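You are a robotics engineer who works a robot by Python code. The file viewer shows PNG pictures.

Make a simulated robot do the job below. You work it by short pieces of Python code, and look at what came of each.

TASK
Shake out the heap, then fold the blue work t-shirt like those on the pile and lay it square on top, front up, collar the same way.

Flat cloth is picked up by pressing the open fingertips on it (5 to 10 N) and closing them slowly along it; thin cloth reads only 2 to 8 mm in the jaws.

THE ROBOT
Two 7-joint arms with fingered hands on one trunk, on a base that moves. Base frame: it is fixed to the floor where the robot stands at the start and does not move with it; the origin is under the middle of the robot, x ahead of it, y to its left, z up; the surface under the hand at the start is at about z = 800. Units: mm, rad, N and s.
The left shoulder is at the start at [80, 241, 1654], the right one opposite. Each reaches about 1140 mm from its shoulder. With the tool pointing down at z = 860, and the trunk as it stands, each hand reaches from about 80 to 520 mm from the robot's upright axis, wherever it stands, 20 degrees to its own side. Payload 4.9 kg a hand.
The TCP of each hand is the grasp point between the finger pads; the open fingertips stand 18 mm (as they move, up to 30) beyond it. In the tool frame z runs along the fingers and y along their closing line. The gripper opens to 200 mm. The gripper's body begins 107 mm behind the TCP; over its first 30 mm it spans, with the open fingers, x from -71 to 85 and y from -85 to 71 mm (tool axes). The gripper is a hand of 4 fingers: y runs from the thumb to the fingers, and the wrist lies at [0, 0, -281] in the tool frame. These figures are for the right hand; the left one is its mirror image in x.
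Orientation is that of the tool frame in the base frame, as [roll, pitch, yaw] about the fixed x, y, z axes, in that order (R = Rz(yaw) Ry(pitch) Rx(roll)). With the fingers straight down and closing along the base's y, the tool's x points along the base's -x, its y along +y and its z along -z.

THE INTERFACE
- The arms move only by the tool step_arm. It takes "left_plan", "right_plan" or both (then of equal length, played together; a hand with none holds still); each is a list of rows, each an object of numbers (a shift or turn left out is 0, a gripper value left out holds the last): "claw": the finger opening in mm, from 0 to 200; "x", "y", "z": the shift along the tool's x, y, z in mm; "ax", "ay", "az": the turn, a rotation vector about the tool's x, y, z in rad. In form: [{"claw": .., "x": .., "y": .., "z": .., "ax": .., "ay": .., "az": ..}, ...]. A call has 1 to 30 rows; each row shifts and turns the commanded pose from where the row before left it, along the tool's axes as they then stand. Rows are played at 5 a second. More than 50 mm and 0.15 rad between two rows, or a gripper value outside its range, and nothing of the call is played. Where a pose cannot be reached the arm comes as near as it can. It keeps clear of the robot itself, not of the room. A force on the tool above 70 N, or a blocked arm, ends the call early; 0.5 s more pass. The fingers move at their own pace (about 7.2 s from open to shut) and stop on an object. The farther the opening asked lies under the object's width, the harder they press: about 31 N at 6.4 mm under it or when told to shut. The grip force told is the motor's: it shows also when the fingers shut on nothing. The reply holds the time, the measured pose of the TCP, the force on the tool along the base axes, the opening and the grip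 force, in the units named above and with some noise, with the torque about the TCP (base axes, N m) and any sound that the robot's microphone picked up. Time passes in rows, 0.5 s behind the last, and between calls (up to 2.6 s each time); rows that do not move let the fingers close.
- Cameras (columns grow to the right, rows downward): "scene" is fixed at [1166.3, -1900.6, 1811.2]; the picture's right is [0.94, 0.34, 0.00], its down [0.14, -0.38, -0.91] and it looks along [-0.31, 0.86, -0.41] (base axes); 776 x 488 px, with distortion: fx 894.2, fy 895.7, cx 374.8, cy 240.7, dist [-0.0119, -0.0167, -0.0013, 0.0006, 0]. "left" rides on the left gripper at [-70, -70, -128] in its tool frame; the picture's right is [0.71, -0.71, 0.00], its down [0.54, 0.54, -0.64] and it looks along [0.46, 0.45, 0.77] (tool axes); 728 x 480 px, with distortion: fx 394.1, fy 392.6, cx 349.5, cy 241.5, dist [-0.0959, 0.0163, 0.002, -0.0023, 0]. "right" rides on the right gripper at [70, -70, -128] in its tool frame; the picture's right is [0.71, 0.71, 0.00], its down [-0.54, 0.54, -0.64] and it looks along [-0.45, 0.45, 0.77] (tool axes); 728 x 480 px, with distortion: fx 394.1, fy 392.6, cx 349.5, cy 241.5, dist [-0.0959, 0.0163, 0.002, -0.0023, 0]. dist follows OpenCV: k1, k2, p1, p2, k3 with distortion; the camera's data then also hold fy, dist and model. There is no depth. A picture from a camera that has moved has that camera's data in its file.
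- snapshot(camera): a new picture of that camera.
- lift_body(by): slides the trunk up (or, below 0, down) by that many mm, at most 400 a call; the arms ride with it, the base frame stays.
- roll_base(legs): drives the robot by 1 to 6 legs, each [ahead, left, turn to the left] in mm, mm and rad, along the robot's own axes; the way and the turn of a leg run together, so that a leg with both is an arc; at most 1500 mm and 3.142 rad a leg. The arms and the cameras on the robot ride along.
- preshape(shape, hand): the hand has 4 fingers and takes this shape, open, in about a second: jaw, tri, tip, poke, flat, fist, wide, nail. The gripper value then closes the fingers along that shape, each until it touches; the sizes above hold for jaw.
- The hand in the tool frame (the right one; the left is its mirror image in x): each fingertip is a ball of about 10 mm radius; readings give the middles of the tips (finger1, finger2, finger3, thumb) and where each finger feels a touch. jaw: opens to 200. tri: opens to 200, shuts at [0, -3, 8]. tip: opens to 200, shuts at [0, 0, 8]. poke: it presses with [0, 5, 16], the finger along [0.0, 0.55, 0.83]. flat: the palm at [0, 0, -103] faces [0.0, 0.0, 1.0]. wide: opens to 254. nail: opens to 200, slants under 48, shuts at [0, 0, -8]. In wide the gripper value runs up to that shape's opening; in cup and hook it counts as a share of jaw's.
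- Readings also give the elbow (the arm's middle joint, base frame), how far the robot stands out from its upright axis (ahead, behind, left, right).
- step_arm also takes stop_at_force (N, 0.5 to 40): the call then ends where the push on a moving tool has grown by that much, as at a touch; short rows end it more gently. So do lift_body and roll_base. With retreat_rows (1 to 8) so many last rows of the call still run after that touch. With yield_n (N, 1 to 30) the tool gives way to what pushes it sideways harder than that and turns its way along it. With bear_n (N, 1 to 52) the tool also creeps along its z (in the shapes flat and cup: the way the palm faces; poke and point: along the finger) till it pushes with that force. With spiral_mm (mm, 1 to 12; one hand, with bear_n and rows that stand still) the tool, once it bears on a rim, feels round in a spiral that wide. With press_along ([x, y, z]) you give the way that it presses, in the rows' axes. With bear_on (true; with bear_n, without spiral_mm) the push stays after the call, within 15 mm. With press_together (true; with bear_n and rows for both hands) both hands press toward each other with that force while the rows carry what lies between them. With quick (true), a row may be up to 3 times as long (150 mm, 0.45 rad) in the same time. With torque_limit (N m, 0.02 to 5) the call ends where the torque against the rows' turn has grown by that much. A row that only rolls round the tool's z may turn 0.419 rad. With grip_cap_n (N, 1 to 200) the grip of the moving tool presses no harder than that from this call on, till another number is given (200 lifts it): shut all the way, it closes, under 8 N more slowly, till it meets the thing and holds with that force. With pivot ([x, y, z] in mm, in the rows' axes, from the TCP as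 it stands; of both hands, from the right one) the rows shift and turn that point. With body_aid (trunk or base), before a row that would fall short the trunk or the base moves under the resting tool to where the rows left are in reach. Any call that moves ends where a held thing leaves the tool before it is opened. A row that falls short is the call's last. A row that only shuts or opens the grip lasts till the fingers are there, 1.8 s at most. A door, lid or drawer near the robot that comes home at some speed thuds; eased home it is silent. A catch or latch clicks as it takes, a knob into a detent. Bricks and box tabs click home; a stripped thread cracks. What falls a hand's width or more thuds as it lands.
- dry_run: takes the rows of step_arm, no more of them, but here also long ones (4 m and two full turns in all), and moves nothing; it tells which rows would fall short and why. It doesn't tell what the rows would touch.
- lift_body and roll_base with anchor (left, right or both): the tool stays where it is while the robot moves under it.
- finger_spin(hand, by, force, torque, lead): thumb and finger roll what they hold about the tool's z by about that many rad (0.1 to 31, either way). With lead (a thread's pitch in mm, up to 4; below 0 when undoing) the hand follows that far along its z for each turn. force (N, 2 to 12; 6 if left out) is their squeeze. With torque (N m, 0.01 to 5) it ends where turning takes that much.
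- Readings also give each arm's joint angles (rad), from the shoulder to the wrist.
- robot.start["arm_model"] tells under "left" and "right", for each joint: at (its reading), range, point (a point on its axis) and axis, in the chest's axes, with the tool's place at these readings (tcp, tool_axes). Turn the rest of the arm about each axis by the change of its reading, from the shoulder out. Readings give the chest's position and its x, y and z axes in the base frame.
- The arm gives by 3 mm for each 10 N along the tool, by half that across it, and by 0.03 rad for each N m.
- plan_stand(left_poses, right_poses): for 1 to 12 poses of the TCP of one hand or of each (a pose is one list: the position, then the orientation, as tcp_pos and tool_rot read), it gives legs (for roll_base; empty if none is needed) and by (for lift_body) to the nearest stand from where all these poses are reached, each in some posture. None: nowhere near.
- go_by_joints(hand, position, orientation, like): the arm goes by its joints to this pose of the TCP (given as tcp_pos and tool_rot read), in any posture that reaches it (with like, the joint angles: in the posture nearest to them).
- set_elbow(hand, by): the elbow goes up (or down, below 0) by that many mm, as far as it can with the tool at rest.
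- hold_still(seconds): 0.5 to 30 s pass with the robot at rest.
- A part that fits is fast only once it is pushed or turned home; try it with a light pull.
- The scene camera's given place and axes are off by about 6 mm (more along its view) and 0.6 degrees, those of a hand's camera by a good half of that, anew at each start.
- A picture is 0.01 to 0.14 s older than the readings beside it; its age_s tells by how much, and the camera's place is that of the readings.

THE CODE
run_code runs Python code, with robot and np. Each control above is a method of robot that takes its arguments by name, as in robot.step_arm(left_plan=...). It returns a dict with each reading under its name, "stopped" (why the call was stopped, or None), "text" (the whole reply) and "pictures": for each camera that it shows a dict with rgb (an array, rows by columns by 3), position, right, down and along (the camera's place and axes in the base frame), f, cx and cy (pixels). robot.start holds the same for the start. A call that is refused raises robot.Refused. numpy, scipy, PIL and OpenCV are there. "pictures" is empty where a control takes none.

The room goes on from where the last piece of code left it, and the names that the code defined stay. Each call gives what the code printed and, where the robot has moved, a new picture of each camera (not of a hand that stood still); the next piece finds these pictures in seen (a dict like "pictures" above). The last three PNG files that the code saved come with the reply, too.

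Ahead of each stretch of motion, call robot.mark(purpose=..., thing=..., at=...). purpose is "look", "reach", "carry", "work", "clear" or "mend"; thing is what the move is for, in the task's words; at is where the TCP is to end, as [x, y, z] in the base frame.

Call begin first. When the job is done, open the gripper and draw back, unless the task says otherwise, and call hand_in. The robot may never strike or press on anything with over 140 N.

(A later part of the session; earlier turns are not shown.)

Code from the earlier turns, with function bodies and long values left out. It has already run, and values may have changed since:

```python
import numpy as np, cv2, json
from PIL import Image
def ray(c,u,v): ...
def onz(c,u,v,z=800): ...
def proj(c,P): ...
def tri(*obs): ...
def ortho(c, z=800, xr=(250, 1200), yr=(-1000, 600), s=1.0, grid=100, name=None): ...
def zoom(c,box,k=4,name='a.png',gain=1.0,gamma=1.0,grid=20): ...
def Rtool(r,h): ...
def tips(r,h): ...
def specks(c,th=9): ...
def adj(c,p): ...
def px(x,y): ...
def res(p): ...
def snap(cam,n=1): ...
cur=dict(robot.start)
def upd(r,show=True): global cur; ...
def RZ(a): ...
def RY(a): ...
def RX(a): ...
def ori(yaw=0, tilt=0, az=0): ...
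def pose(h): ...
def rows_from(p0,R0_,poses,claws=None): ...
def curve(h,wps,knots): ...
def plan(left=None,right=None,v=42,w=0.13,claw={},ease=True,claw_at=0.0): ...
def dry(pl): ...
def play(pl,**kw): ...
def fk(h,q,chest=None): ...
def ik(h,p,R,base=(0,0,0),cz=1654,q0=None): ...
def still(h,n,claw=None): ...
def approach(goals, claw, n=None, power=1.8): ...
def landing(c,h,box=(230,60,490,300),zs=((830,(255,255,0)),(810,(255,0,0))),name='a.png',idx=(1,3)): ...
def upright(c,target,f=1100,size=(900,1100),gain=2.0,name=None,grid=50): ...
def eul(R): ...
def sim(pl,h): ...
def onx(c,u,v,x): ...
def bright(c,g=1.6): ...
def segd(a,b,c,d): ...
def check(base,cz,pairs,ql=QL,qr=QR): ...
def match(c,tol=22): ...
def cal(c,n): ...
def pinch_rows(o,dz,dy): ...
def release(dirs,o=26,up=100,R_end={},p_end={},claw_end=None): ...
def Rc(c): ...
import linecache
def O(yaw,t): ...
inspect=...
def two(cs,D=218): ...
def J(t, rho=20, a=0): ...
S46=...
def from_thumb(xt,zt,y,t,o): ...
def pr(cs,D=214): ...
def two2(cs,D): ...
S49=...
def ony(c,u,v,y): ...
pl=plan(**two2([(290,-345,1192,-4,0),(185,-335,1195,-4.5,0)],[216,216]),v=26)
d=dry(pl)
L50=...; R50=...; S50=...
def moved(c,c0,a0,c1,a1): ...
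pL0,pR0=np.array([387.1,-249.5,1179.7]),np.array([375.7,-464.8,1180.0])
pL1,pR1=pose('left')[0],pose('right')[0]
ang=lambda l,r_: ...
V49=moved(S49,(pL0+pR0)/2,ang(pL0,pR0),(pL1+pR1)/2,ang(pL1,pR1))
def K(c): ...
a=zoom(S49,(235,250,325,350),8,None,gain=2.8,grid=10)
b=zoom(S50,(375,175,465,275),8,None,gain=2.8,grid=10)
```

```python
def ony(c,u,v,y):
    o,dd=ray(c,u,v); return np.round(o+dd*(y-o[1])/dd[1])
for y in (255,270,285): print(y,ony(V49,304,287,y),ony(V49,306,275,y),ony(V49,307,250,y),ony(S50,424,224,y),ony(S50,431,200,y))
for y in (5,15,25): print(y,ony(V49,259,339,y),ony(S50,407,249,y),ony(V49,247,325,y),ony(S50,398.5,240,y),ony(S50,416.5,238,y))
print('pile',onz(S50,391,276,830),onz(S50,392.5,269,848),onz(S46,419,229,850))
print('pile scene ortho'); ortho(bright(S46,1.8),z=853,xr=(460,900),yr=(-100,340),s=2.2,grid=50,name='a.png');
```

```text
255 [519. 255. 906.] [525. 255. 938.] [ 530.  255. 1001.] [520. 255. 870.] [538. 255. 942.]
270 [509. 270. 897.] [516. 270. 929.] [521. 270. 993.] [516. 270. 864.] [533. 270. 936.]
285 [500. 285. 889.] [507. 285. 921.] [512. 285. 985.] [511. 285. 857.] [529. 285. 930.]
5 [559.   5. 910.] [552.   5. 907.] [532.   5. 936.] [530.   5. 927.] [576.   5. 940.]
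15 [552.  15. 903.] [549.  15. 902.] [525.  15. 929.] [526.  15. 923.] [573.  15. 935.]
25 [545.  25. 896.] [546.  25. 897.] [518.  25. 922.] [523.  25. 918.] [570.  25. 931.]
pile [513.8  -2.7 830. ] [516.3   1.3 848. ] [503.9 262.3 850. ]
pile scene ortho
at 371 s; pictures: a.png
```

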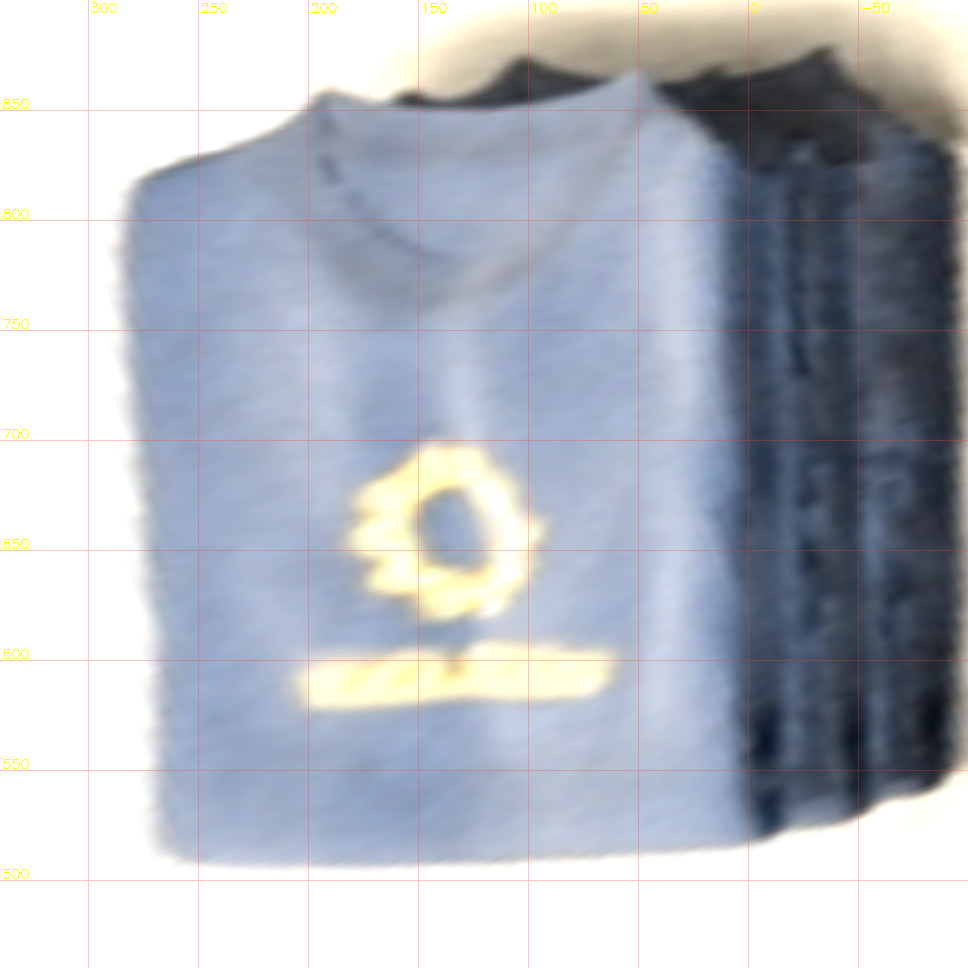

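```python
robot.mark(purpose='carry',thing='folded blue t-shirt (lay it on the pile)',at=[800,143,900])
def two3(cs,D=216):
    Lw=[];Rw=[]
    for (x,y,z,a,yaw,t) in cs:
        h=RZ(a)@np.array([0,D/2,0]); c=np.array([x,y,z],float)
        Lw.append((c+h,O(yaw,t))); Rw.append((c-h,O(yaw,t)))
    return dict(left=Lw,right=Rw)
pl=plan(**two3([(517,124,1180,-3,-74,0),(515,120,1160,-4.5,-76,0)]),v=8,w=0.04); d=dry(pl)
if 'every row is in reach' in d['text']:
    r=play(pl)
    S51=snap('scene',3); zoom(S51,(360,160,480,310),7,'b.png',gain=2.6,grid=10)
    R51=snap('right',3); ortho(bright(R51,2.0),z=858,xr=(440,900),yr=(-60,340),s=2.2,grid=50,name='a.png')
```

```text
9 rows: every row is in reach
left fingertips at the last pose, as now bent (base frame): [[552.0, 115.0, 1154.0], [532.0, 230.0, 1158.0], [496.0, 339.0, 1154.0], [510.0, 224.0, 1155.0]]
right fingertips at the last pose, as now bent (base frame): [[479.0, 124.0, 1154.0], [515.0, 14.0, 1158.0], [535.0, -101.0, 1154.0], [495.0, 9.0, 1156.0]]
t 373.6 stopped: None base [61.2, 109.0, 0.054] chest z 1318.3
  left [523.3, 226.6, 1160.0] [3.14, 0.0, 1.819] F [3.4, -1.8, -0.5] open 20.0 grip 31.5 q [0.712, 1.695, -1.306, 2.29, 1.834, -1.686, 1.801]
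  right [506.1, 11.6, 1159.6] [3.14, -0.002, 1.812] F [0.8, 2.0, 0.9] open 19.0 grip 30.6 q [0.827, 1.745, -1.3, 2.386, 1.883, -1.623, 1.405]
at 374 s; pictures: scene, right, left, b.png, a.png
```

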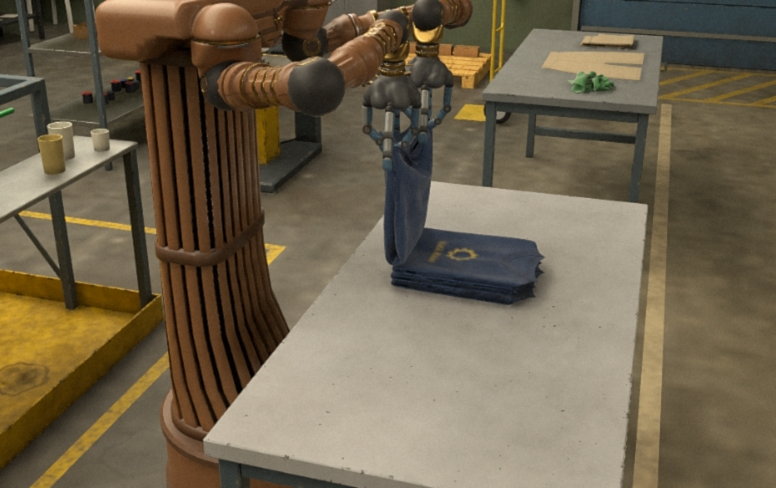

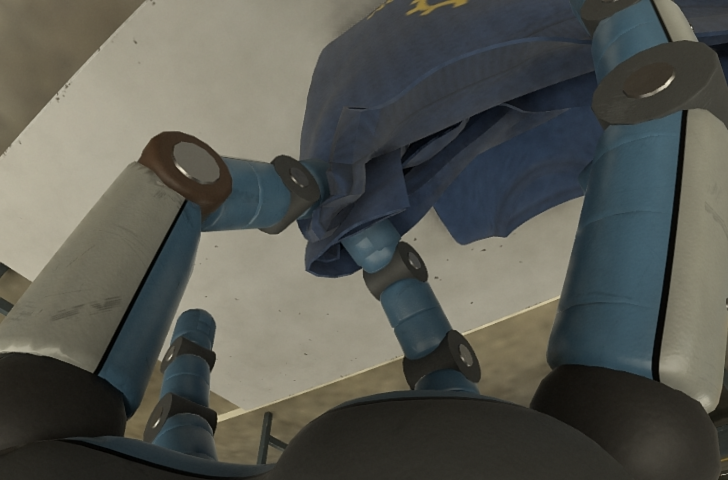

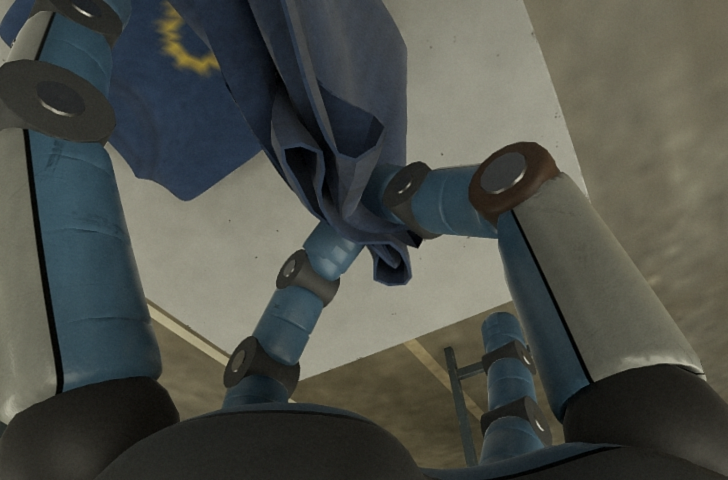

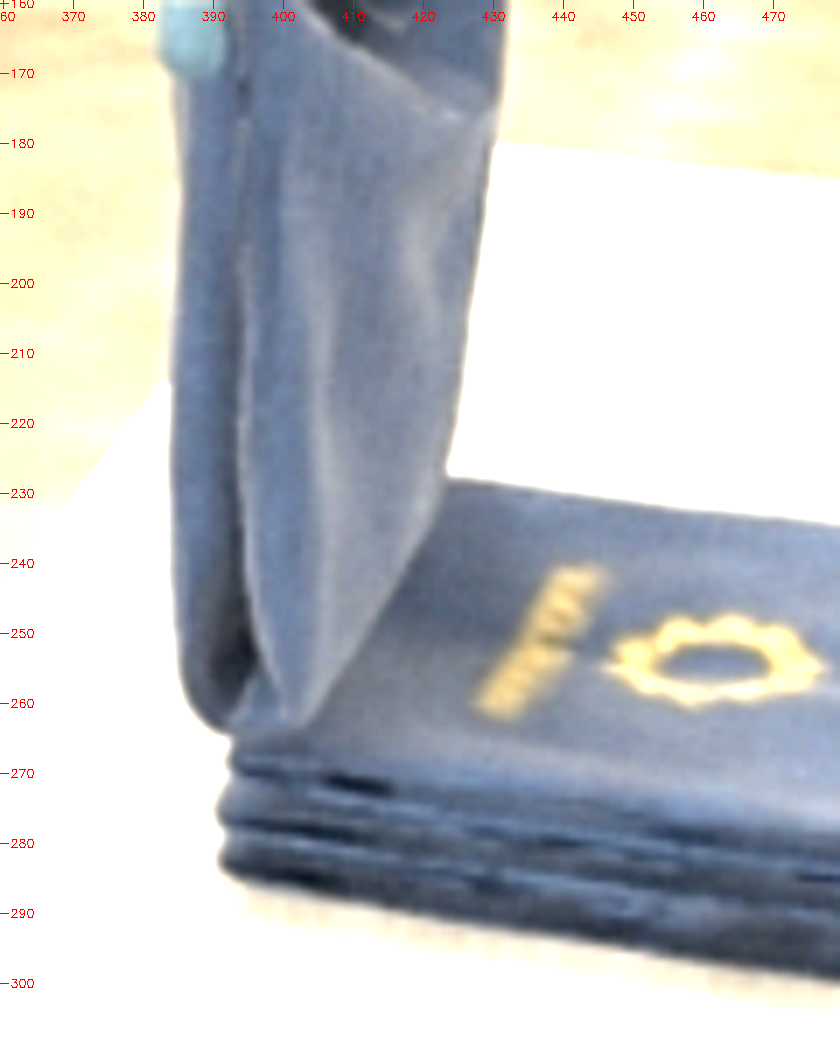

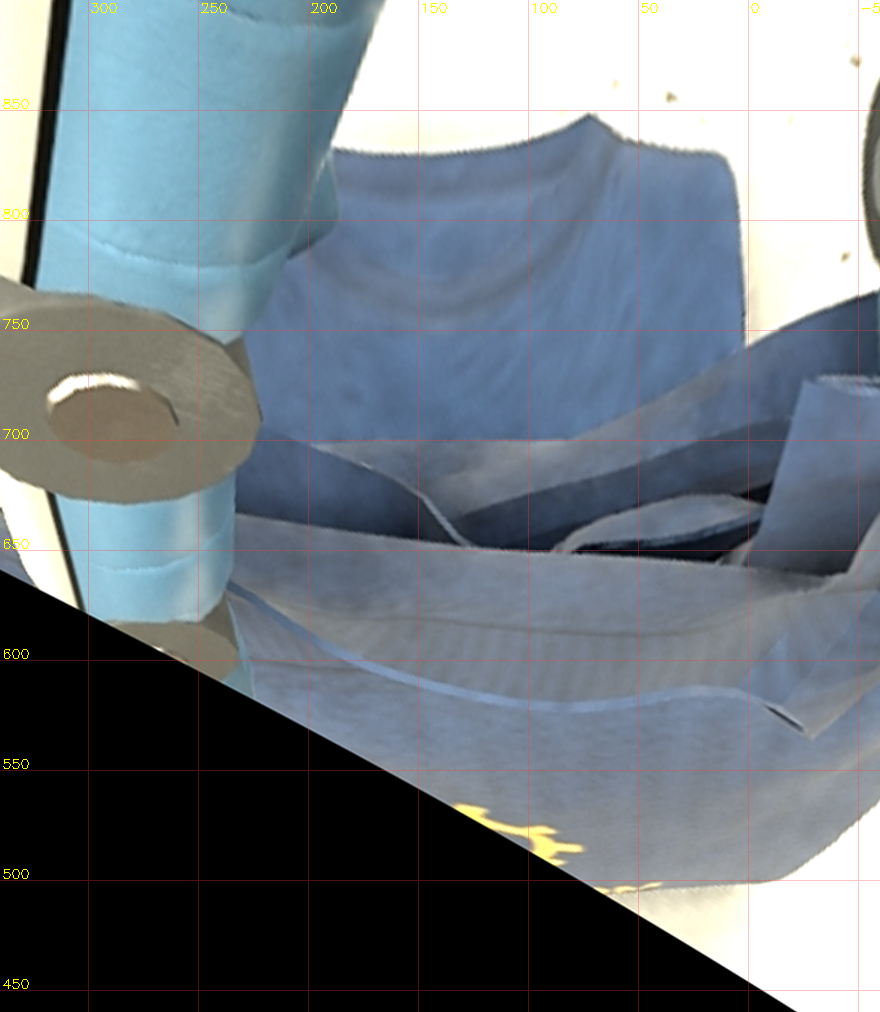

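```python
pl=plan(**two3([(517,120,1143,-4.5,-76,0),(560,124,1130,-2.5,-75,-4),(640,131,1104,0,-73,-12),(715,137,1048,2,-72,-19)]),v=20); d=dry(pl)
if 'every row is in reach' in d['text']:
    r=play(pl)
    S52=snap('scene',3); zoom(S52,(370,130,570,310),6,'b.png',gain=2.4,grid=10)
    R52=snap('right',3); L52=snap('left',3)
    ortho(bright(R52,2.0),z=870,xr=(440,900),yr=(-60,340),s=2.2,grid=50,name='a.png'); ortho(bright(L52,2.0),z=870,xr=(440,900),yr=(-60,340),s=2.2,grid=50,name='c.png')
```

```text
15 rows: every row is in reach
left fingertips at the last pose, as now bent (base frame): [[745.0, 134.0, 1042.0], [719.0, 248.0, 1043.0], [674.0, 354.0, 1042.0], [697.0, 240.0, 1047.0]]
right fingertips at the last pose, as now bent (base frame): [[682.0, 138.0, 1042.0], [726.0, 33.0, 1043.0], [754.0, -81.0, 1042.0], [707.0, 26.0, 1048.0]]
t 377.3 stopped: None base [61.2, 109.0, 0.054] chest z 1316.8
  left [710.7, 244.8, 1047.7] [-2.807, -0.002, 1.878] F [0.9, -2.7, -1.6] open 19.8 grip 31.2 q [0.559, 1.511, -1.504, 1.552, 1.826, -1.737, 1.281]
  right [719.2, 29.6, 1048.0] [-2.81, -0.002, 1.889] F [-1.5, 0.5, -0.5] open 19.0 grip 31.4 q [0.518, 1.593, -1.593, 1.546, 1.822, -1.782, 0.787]
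at 378 s; pictures: scene, right, left, b.png, a.png, c.png
```

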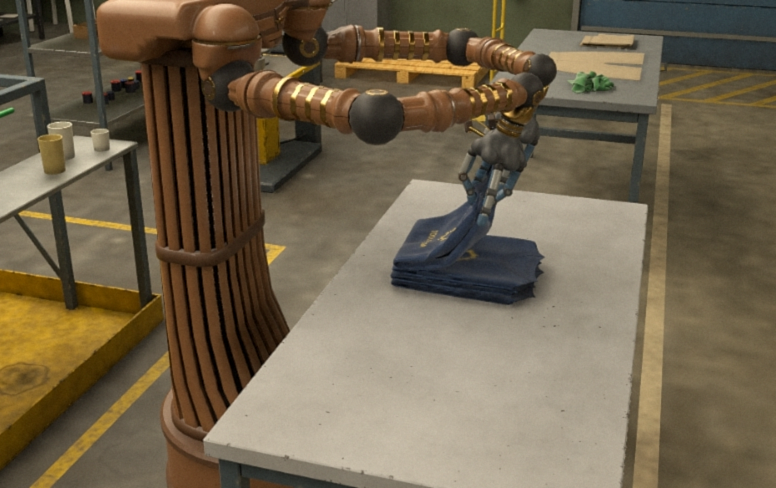

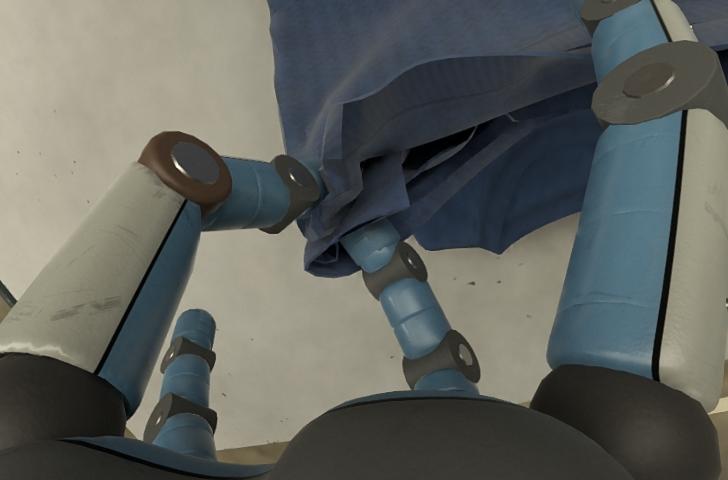

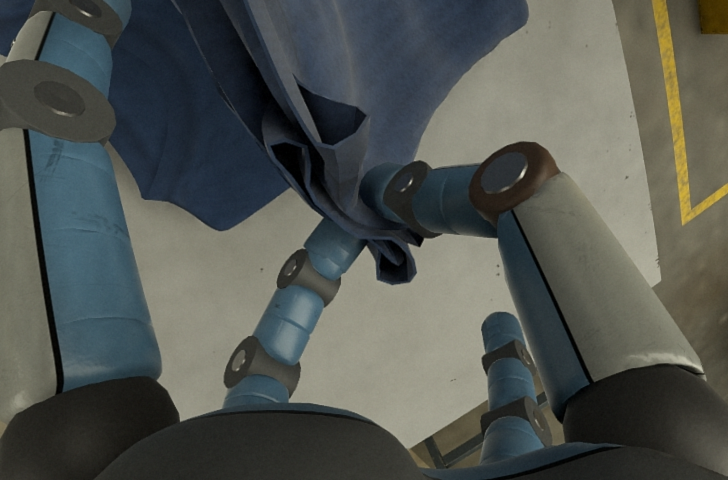

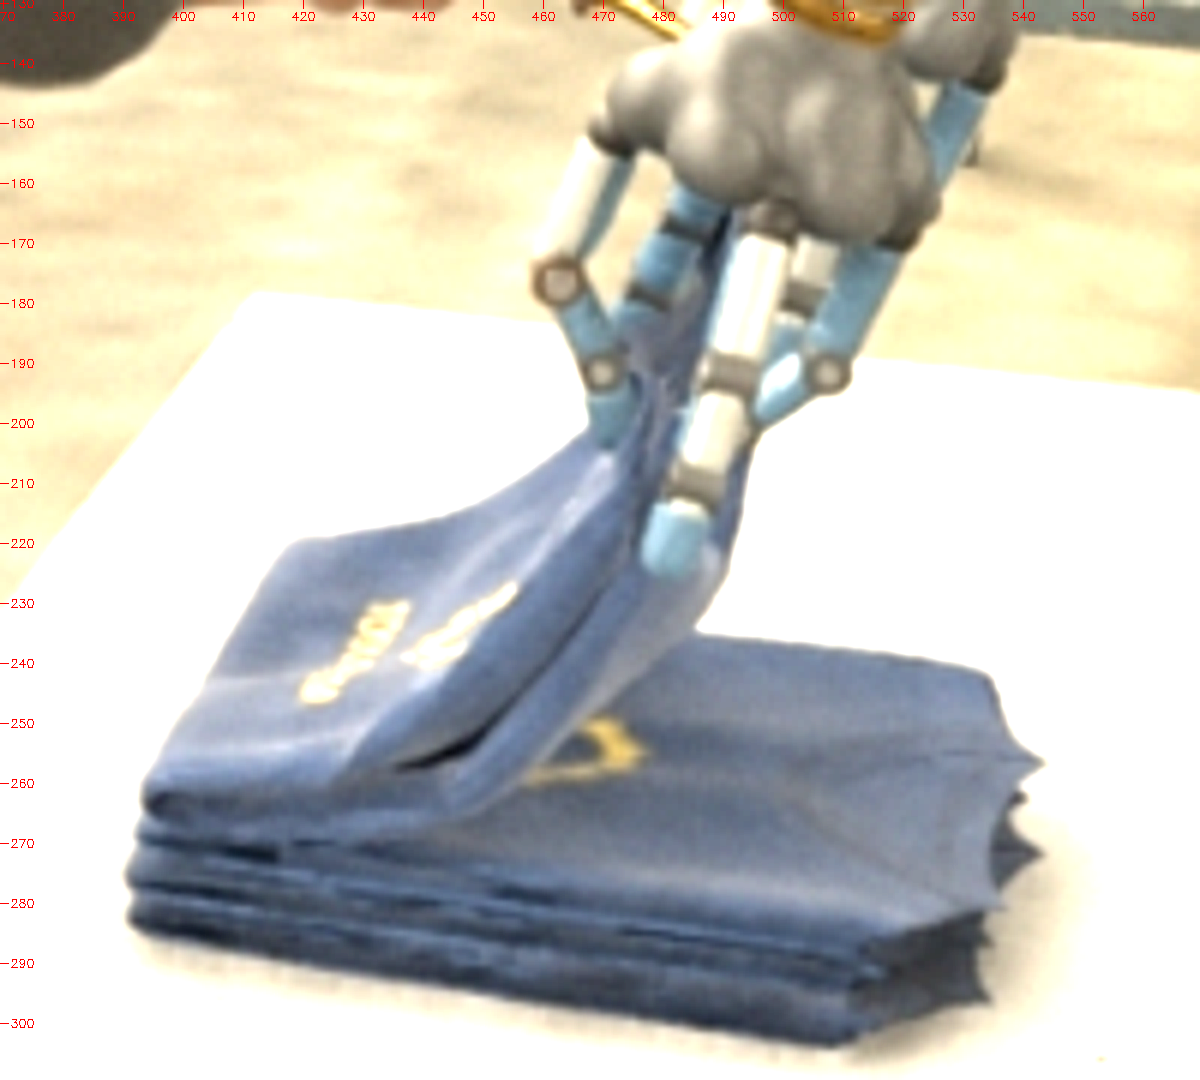

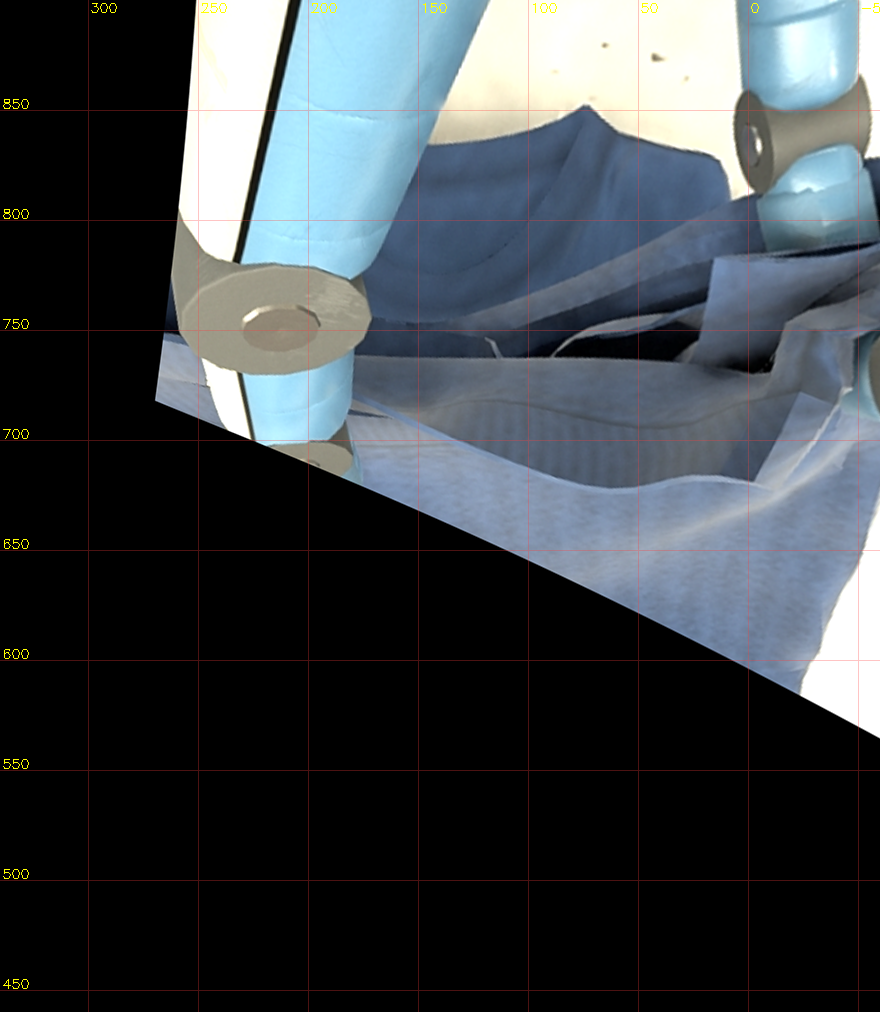

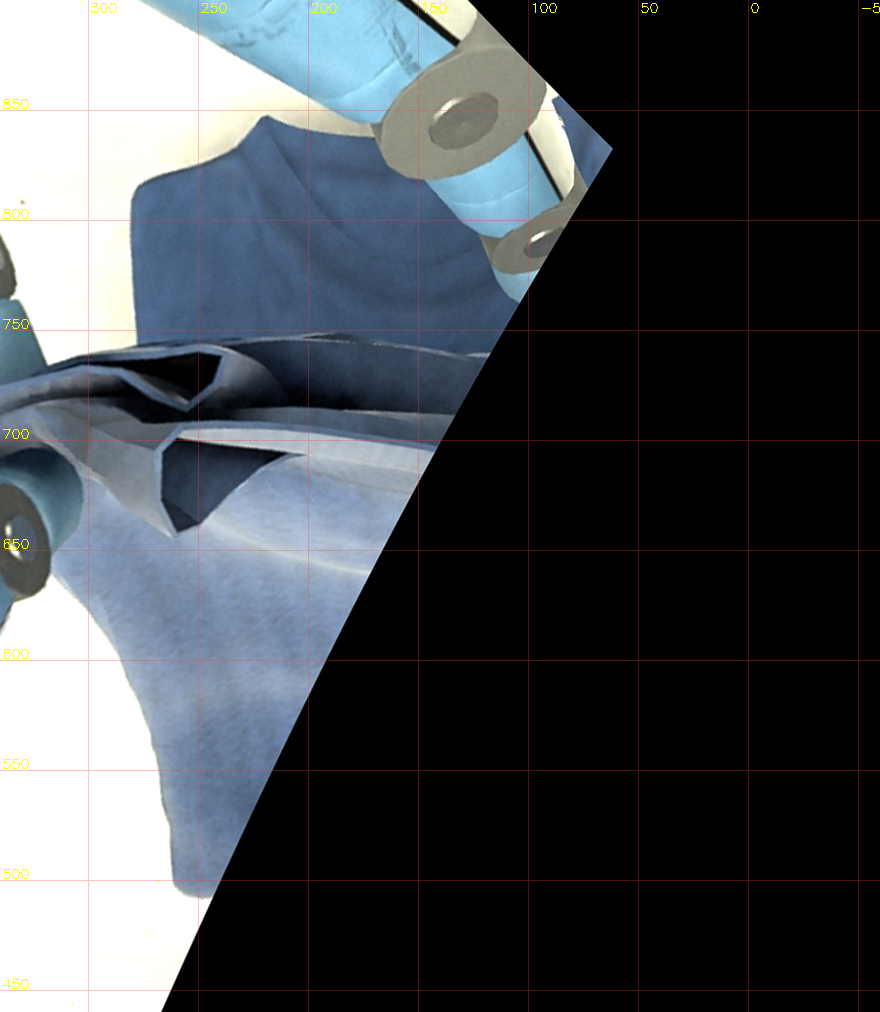

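```python
pl=plan(**two3([(765,141,982,2,-72,-27),(794,143,922,2,-73,-33)]),v=16); d=dry(pl)
if 'every row is in reach' in d['text']:
    r=play(pl)
    S53=snap('scene',3); zoom(S53,(380,170,590,315),6,'b.png',gain=2.4,grid=10)
    R53=snap('right',3); L53=snap('left',3)
    ortho(bright(R53,2.0),z=875,xr=(440,900),yr=(-60,340),s=2.2,grid=50,name='a.png'); ortho(bright(L53,2.0),z=875,xr=(440,900),yr=(-60,340),s=2.2,grid=50,name='c.png')
```

```text
11 rows: every row is in reach
left fingertips at the last pose, as now bent (base frame): [[822.0, 139.0, 917.0], [796.0, 254.0, 916.0], [754.0, 360.0, 917.0], [777.0, 247.0, 926.0]]
right fingertips at the last pose, as now bent (base frame): [[761.0, 144.0, 917.0], [803.0, 36.0, 916.0], [828.0, -77.0, 917.0], [785.0, 31.0, 925.0]]
t 380.5 stopped: None base [61.2, 109.0, 0.054] chest z 1319.3
  left [791.0, 251.3, 921.8] [-2.567, 0.0, 1.869] F [2.9, -1.3, -0.8] open 19.8 grip 30.9 q [0.267, 1.351, -1.539, 0.812, 1.801, -1.838, 0.827]
  right [797.8, 34.9, 921.7] [-2.566, 0.005, 1.869] F [0.2, -1.5, 0.9] open 19.0 grip 31.5 q [0.171, 1.442, -1.765, 0.775, 1.817, -1.878, 0.377]
at 381 s; pictures: scene, right, left, b.png, a.png, c.png
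```

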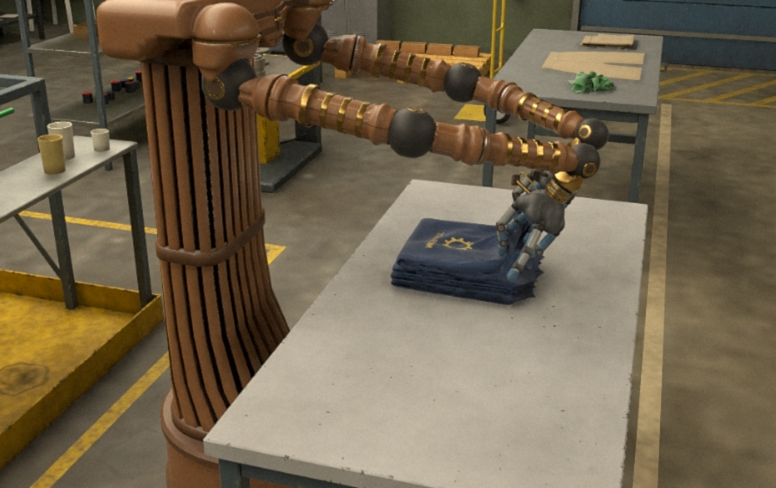

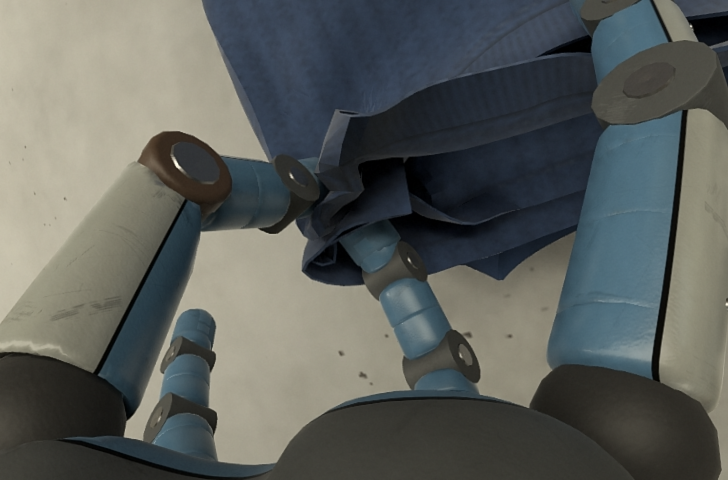

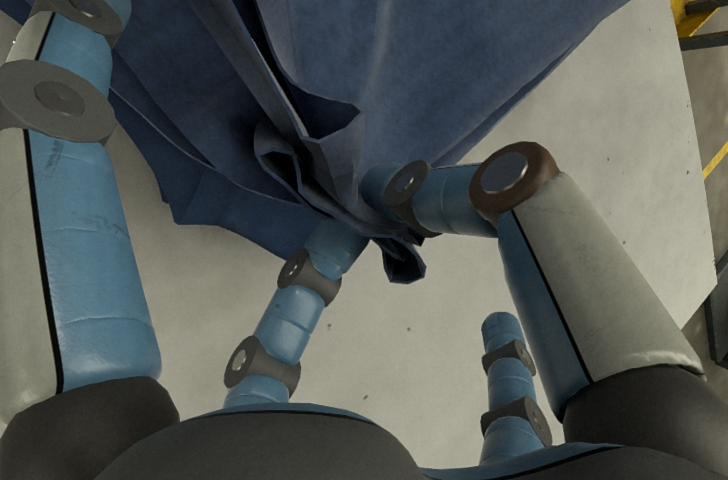

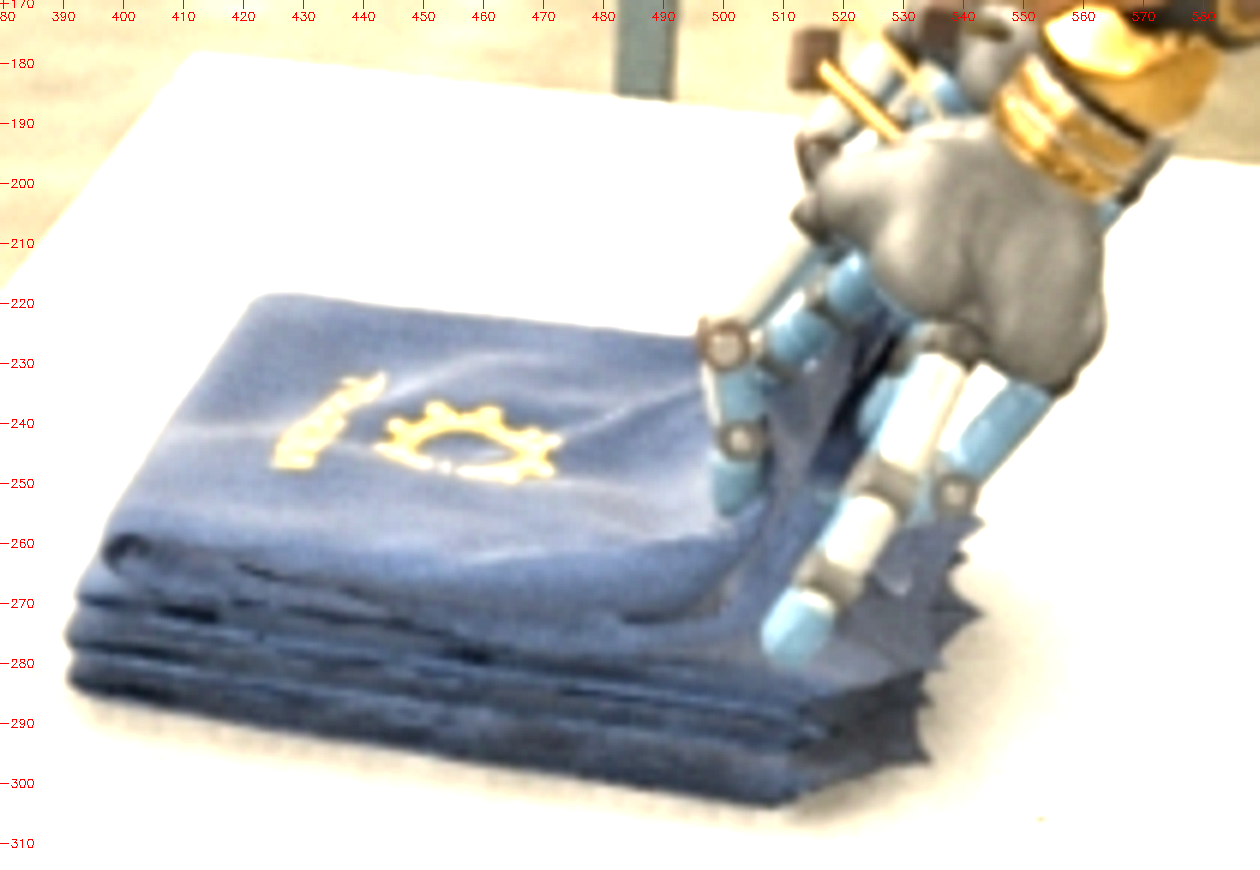

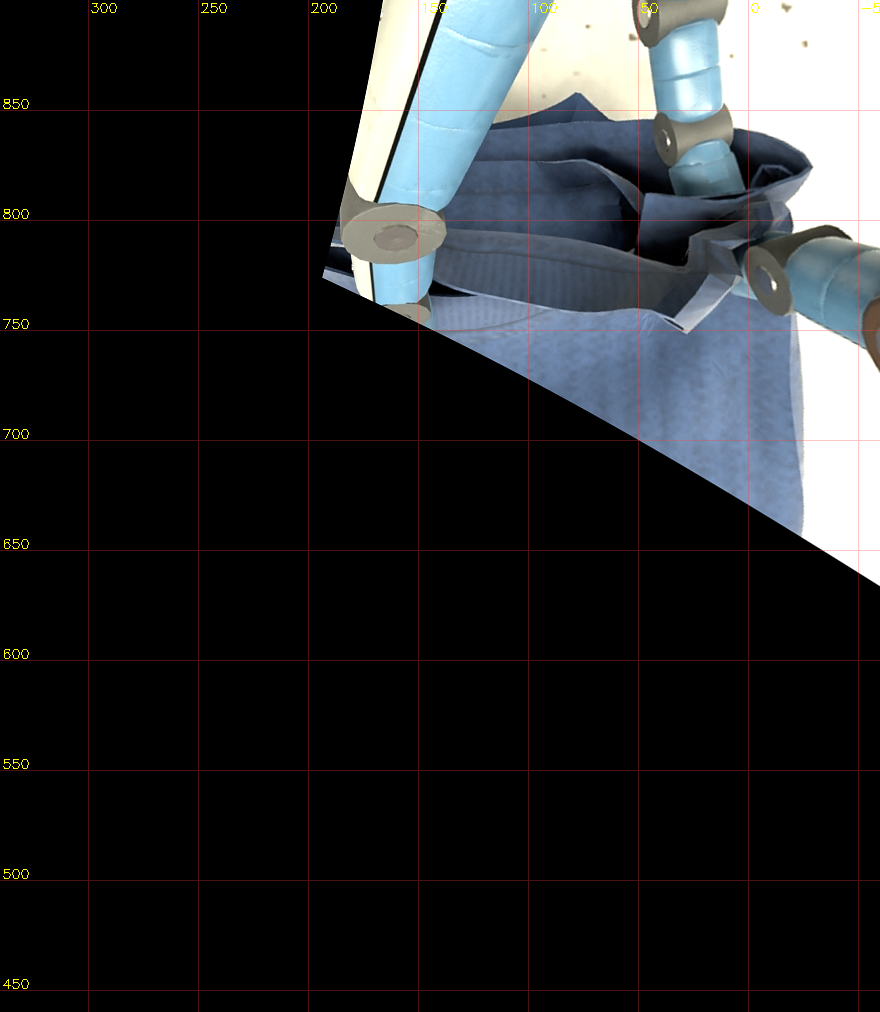

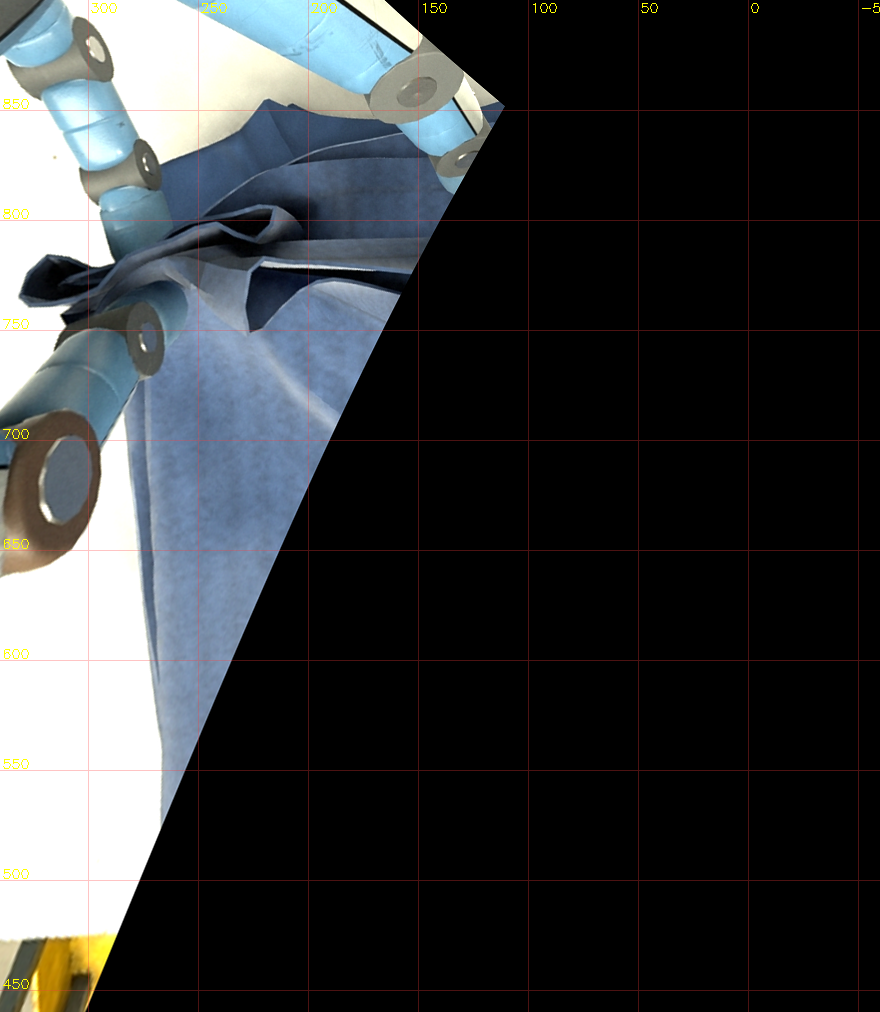

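```python
r=play(plan(**two3([(793,145,897,2.5,-73,-35)]),v=10))
robot.mark(purpose='clear',thing='folded blue t-shirt (let go on the pile)',at=[865,148,1000])
pl={}
for h in ('left','right'):
    p,R=pose(h); p=p.copy(); ax=RZ(2.7)@np.array([1.,0,0])
    P=lambda dx,z: np.array([p[0]+dx*ax[0],p[1]+dx*ax[1],z])
    ps=[(P(0,897),R),(P(1,898),R),(P(4,899),R),(P(9,901),O(-73,-34)),(P(17,902),O(-73,-32)),(P(28,903),O(-73,-29)),(P(41,904),O(-73,-26)),(P(54,906),O(-73,-23)),(P(66,912),O(-73,-19)),(P(76,926),O(-73,-15)),(P(82,950),O(-73,-10)),(P(82,978),O(-73,-5)),(P(78,998),O(-73,-1)),(P(75,1005),O(-73,0))]
    pl[h+'_plan']=rows_from(p,R,ps,[30]*9+[44]*5)
d=dry(pl)
if 'every row is in reach' in d['text']:
    r=play(pl)
    S54=snap('scene',3); zoom(S54,(380,170,590,315),6,'b.png',gain=2.4,grid=10)
    R54=snap('right',3); L54=snap('left',3)
    ortho(bright(R54,2.0),z=880,xr=(440,900),yr=(-60,340),s=2.2,grid=50,name='a.png'); ortho(bright(L54,2.0),z=880,xr=(440,900),yr=(-60,340),s=2.2,grid=50,name='c.png')
```

```text
t 382.7 stopped: None base [61.2, 109.0, 0.054] chest z 1319.2
  left [789.2, 253.0, 897.2] [-2.532, 0.002, 1.869] F [2.4, -5.3, -0.8] open 19.8 grip 31.7 q [0.229, 1.319, -1.536, 0.716, 1.791, -1.848, 0.766]
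  right [797.3, 37.3, 896.9] [-2.532, -0.002, 1.867] F [2.6, 0.9, -0.6] open 19.0 grip 30.9 q [0.11, 1.398, -1.765, 0.648, 1.799, -1.894, 0.311]
14 rows: every row is in reach
left fingertips at the last pose, as now bent (base frame): [[897.0, 145.0, 999.0], [870.0, 259.0, 1004.0], [830.0, 366.0, 999.0], [849.0, 252.0, 1000.0]]
right fingertips at the last pose, as now bent (base frame): [[839.0, 151.0, 999.0], [881.0, 43.0, 1003.0], [907.0, -70.0, 999.0], [860.0, 37.0, 1000.0]]
t 387.6 stopped: None base [61.2, 109.0, 0.054] chest z 1318.4
  left [863.6, 256.3, 1005.3] [-3.142, -0.002, 1.866] F [3.9, -2.4, -3.2] open 44.2 grip 0.0 q [0.421, 1.559, -1.618, 1.279, 1.567, -1.52, 1.1]
  right [872.6, 40.2, 1005.4] [-3.138, 0.002, 1.866] F [0.3, -0.2, -1.2] open 44.0 grip 0.0 q [0.44, 1.635, -1.726, 1.299, 1.672, -1.438, 0.606]
at 388 s; pictures: scene, right, left, b.png, a.png, c.png
```

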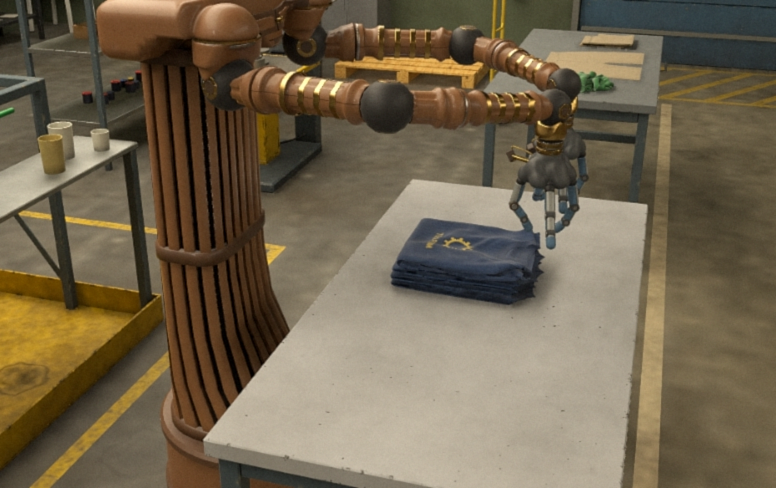

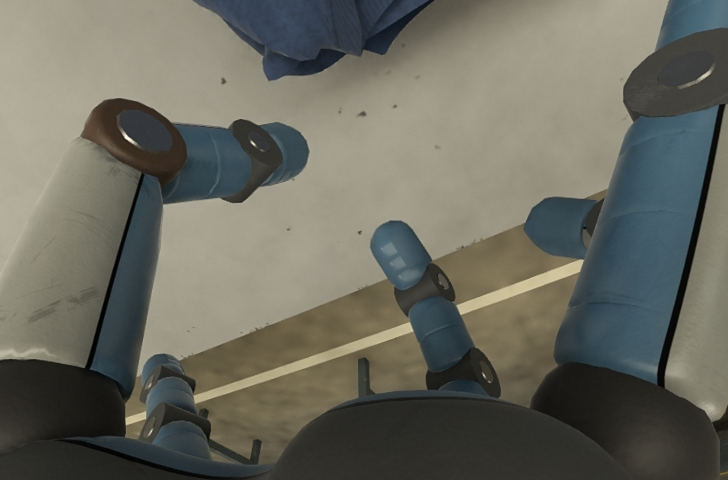

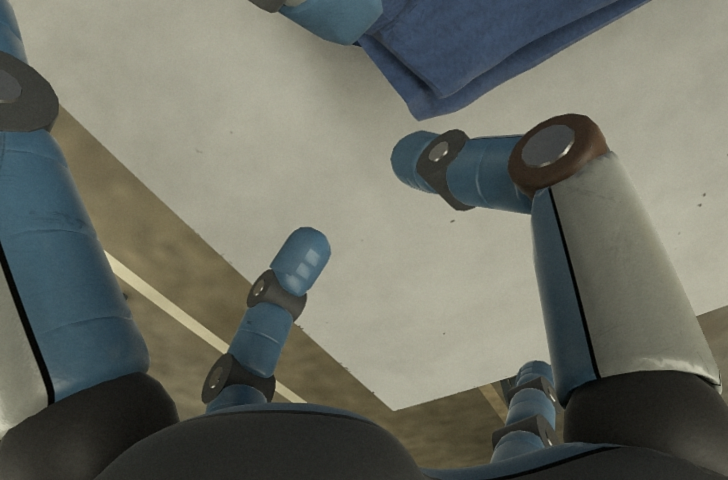

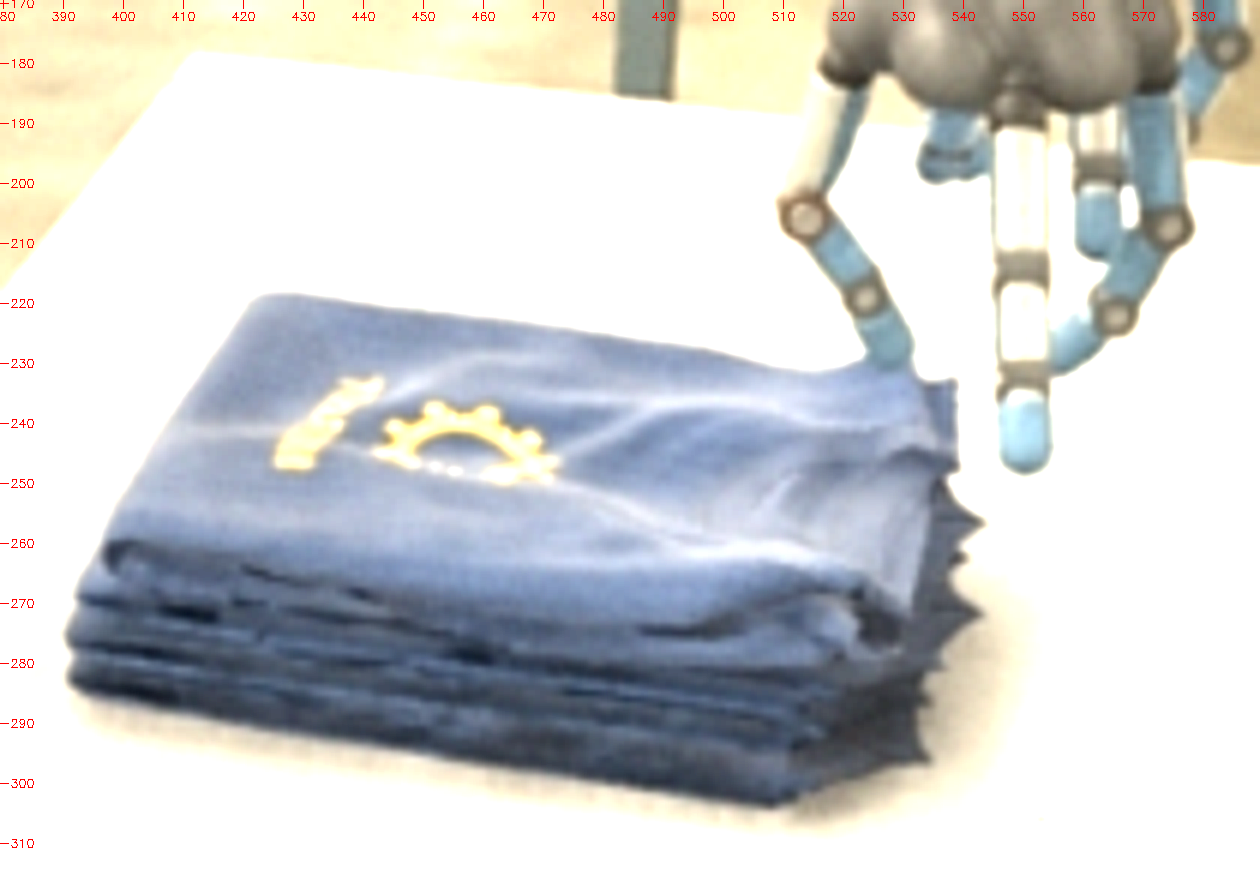

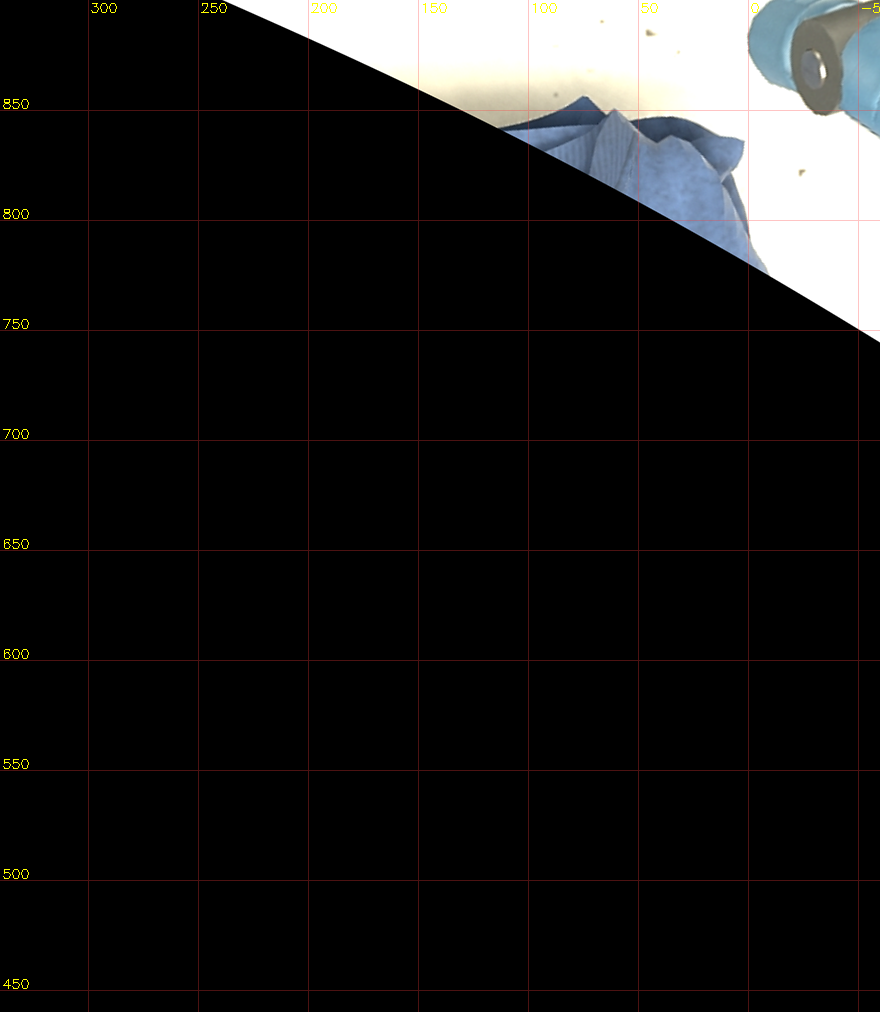

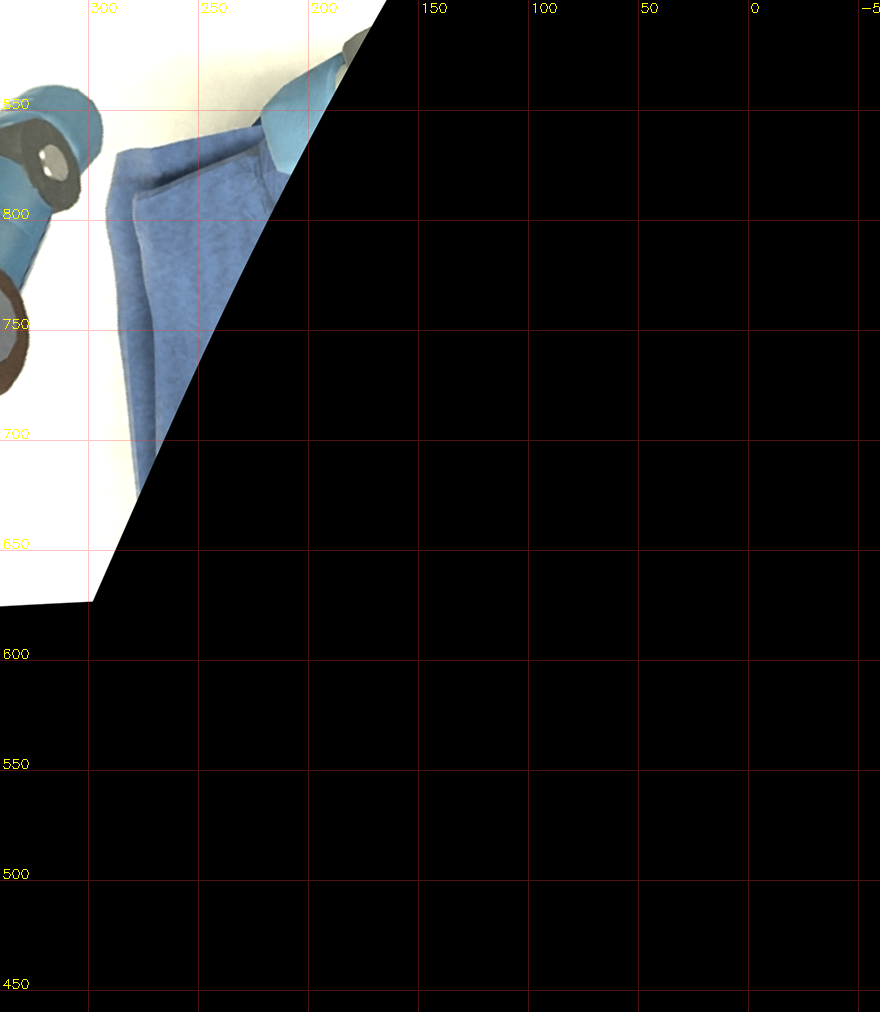

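```python
robot.mark(purpose='clear',thing='folded blue t-shirt on the pile',at=[540,140,1130])
pl=plan(left=[([760,290,1090],ori(-100)),([540,330,1130],ori(-140))],right=[([765,0,1090],ori(-58)),([545,-50,1130],ori(-32))],claw={'left':100,'right':100},v=36); d=dry(pl)
if 'every row is in reach' in d['text']:
    r=play(pl)
    S55=snap('scene',4); zoom(S55,(380,200,560,315),7,'b.png',gain=2.4,grid=10)
    R55=snap('right',3); L55=snap('left',3)
    ortho(bright(R55,2.0),z=878,xr=(440,900),yr=(-60,340),s=2.2,grid=50,name='a.png'); ortho(bright(L55,2.0),z=878,xr=(440,900),yr=(-60,340),s=2.2,grid=50,name='c.png')
```

```text
13 rows: every row is in reach
left fingertips at the last pose, as now bent (base frame): [[428.0, 236.0, 1144.0], [561.0, 305.0, 1122.0], [652.0, 424.0, 1142.0], [519.0, 354.0, 1122.0]]
right fingertips at the last pose, as now bent (base frame): [[422.0, 27.0, 1142.0], [562.0, -23.0, 1122.0], [667.0, -126.0, 1140.0], [528.0, -77.0, 1121.0]]
t 390.8 stopped: None base [61.2, 109.0, 0.054] chest z 1319.2
  left [539.4, 330.5, 1130.2] [-3.14, 0.002, 0.698] F [2.9, -2.1, 0.6] open 99.8 grip 0.2 q [0.972, 1.658, -1.363, 2.316, 1.775, -1.663, 0.436]
  right [545.3, -49.1, 1129.6] [3.142, -0.002, 2.587] F [-0.3, 0.0, 0.8] open 99.0 grip 0.1 q [0.997, 1.799, -1.426, 2.353, 1.831, -1.508, 0.403]
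at 391 s; pictures: scene, right, left, b.png, a.png, c.png
```

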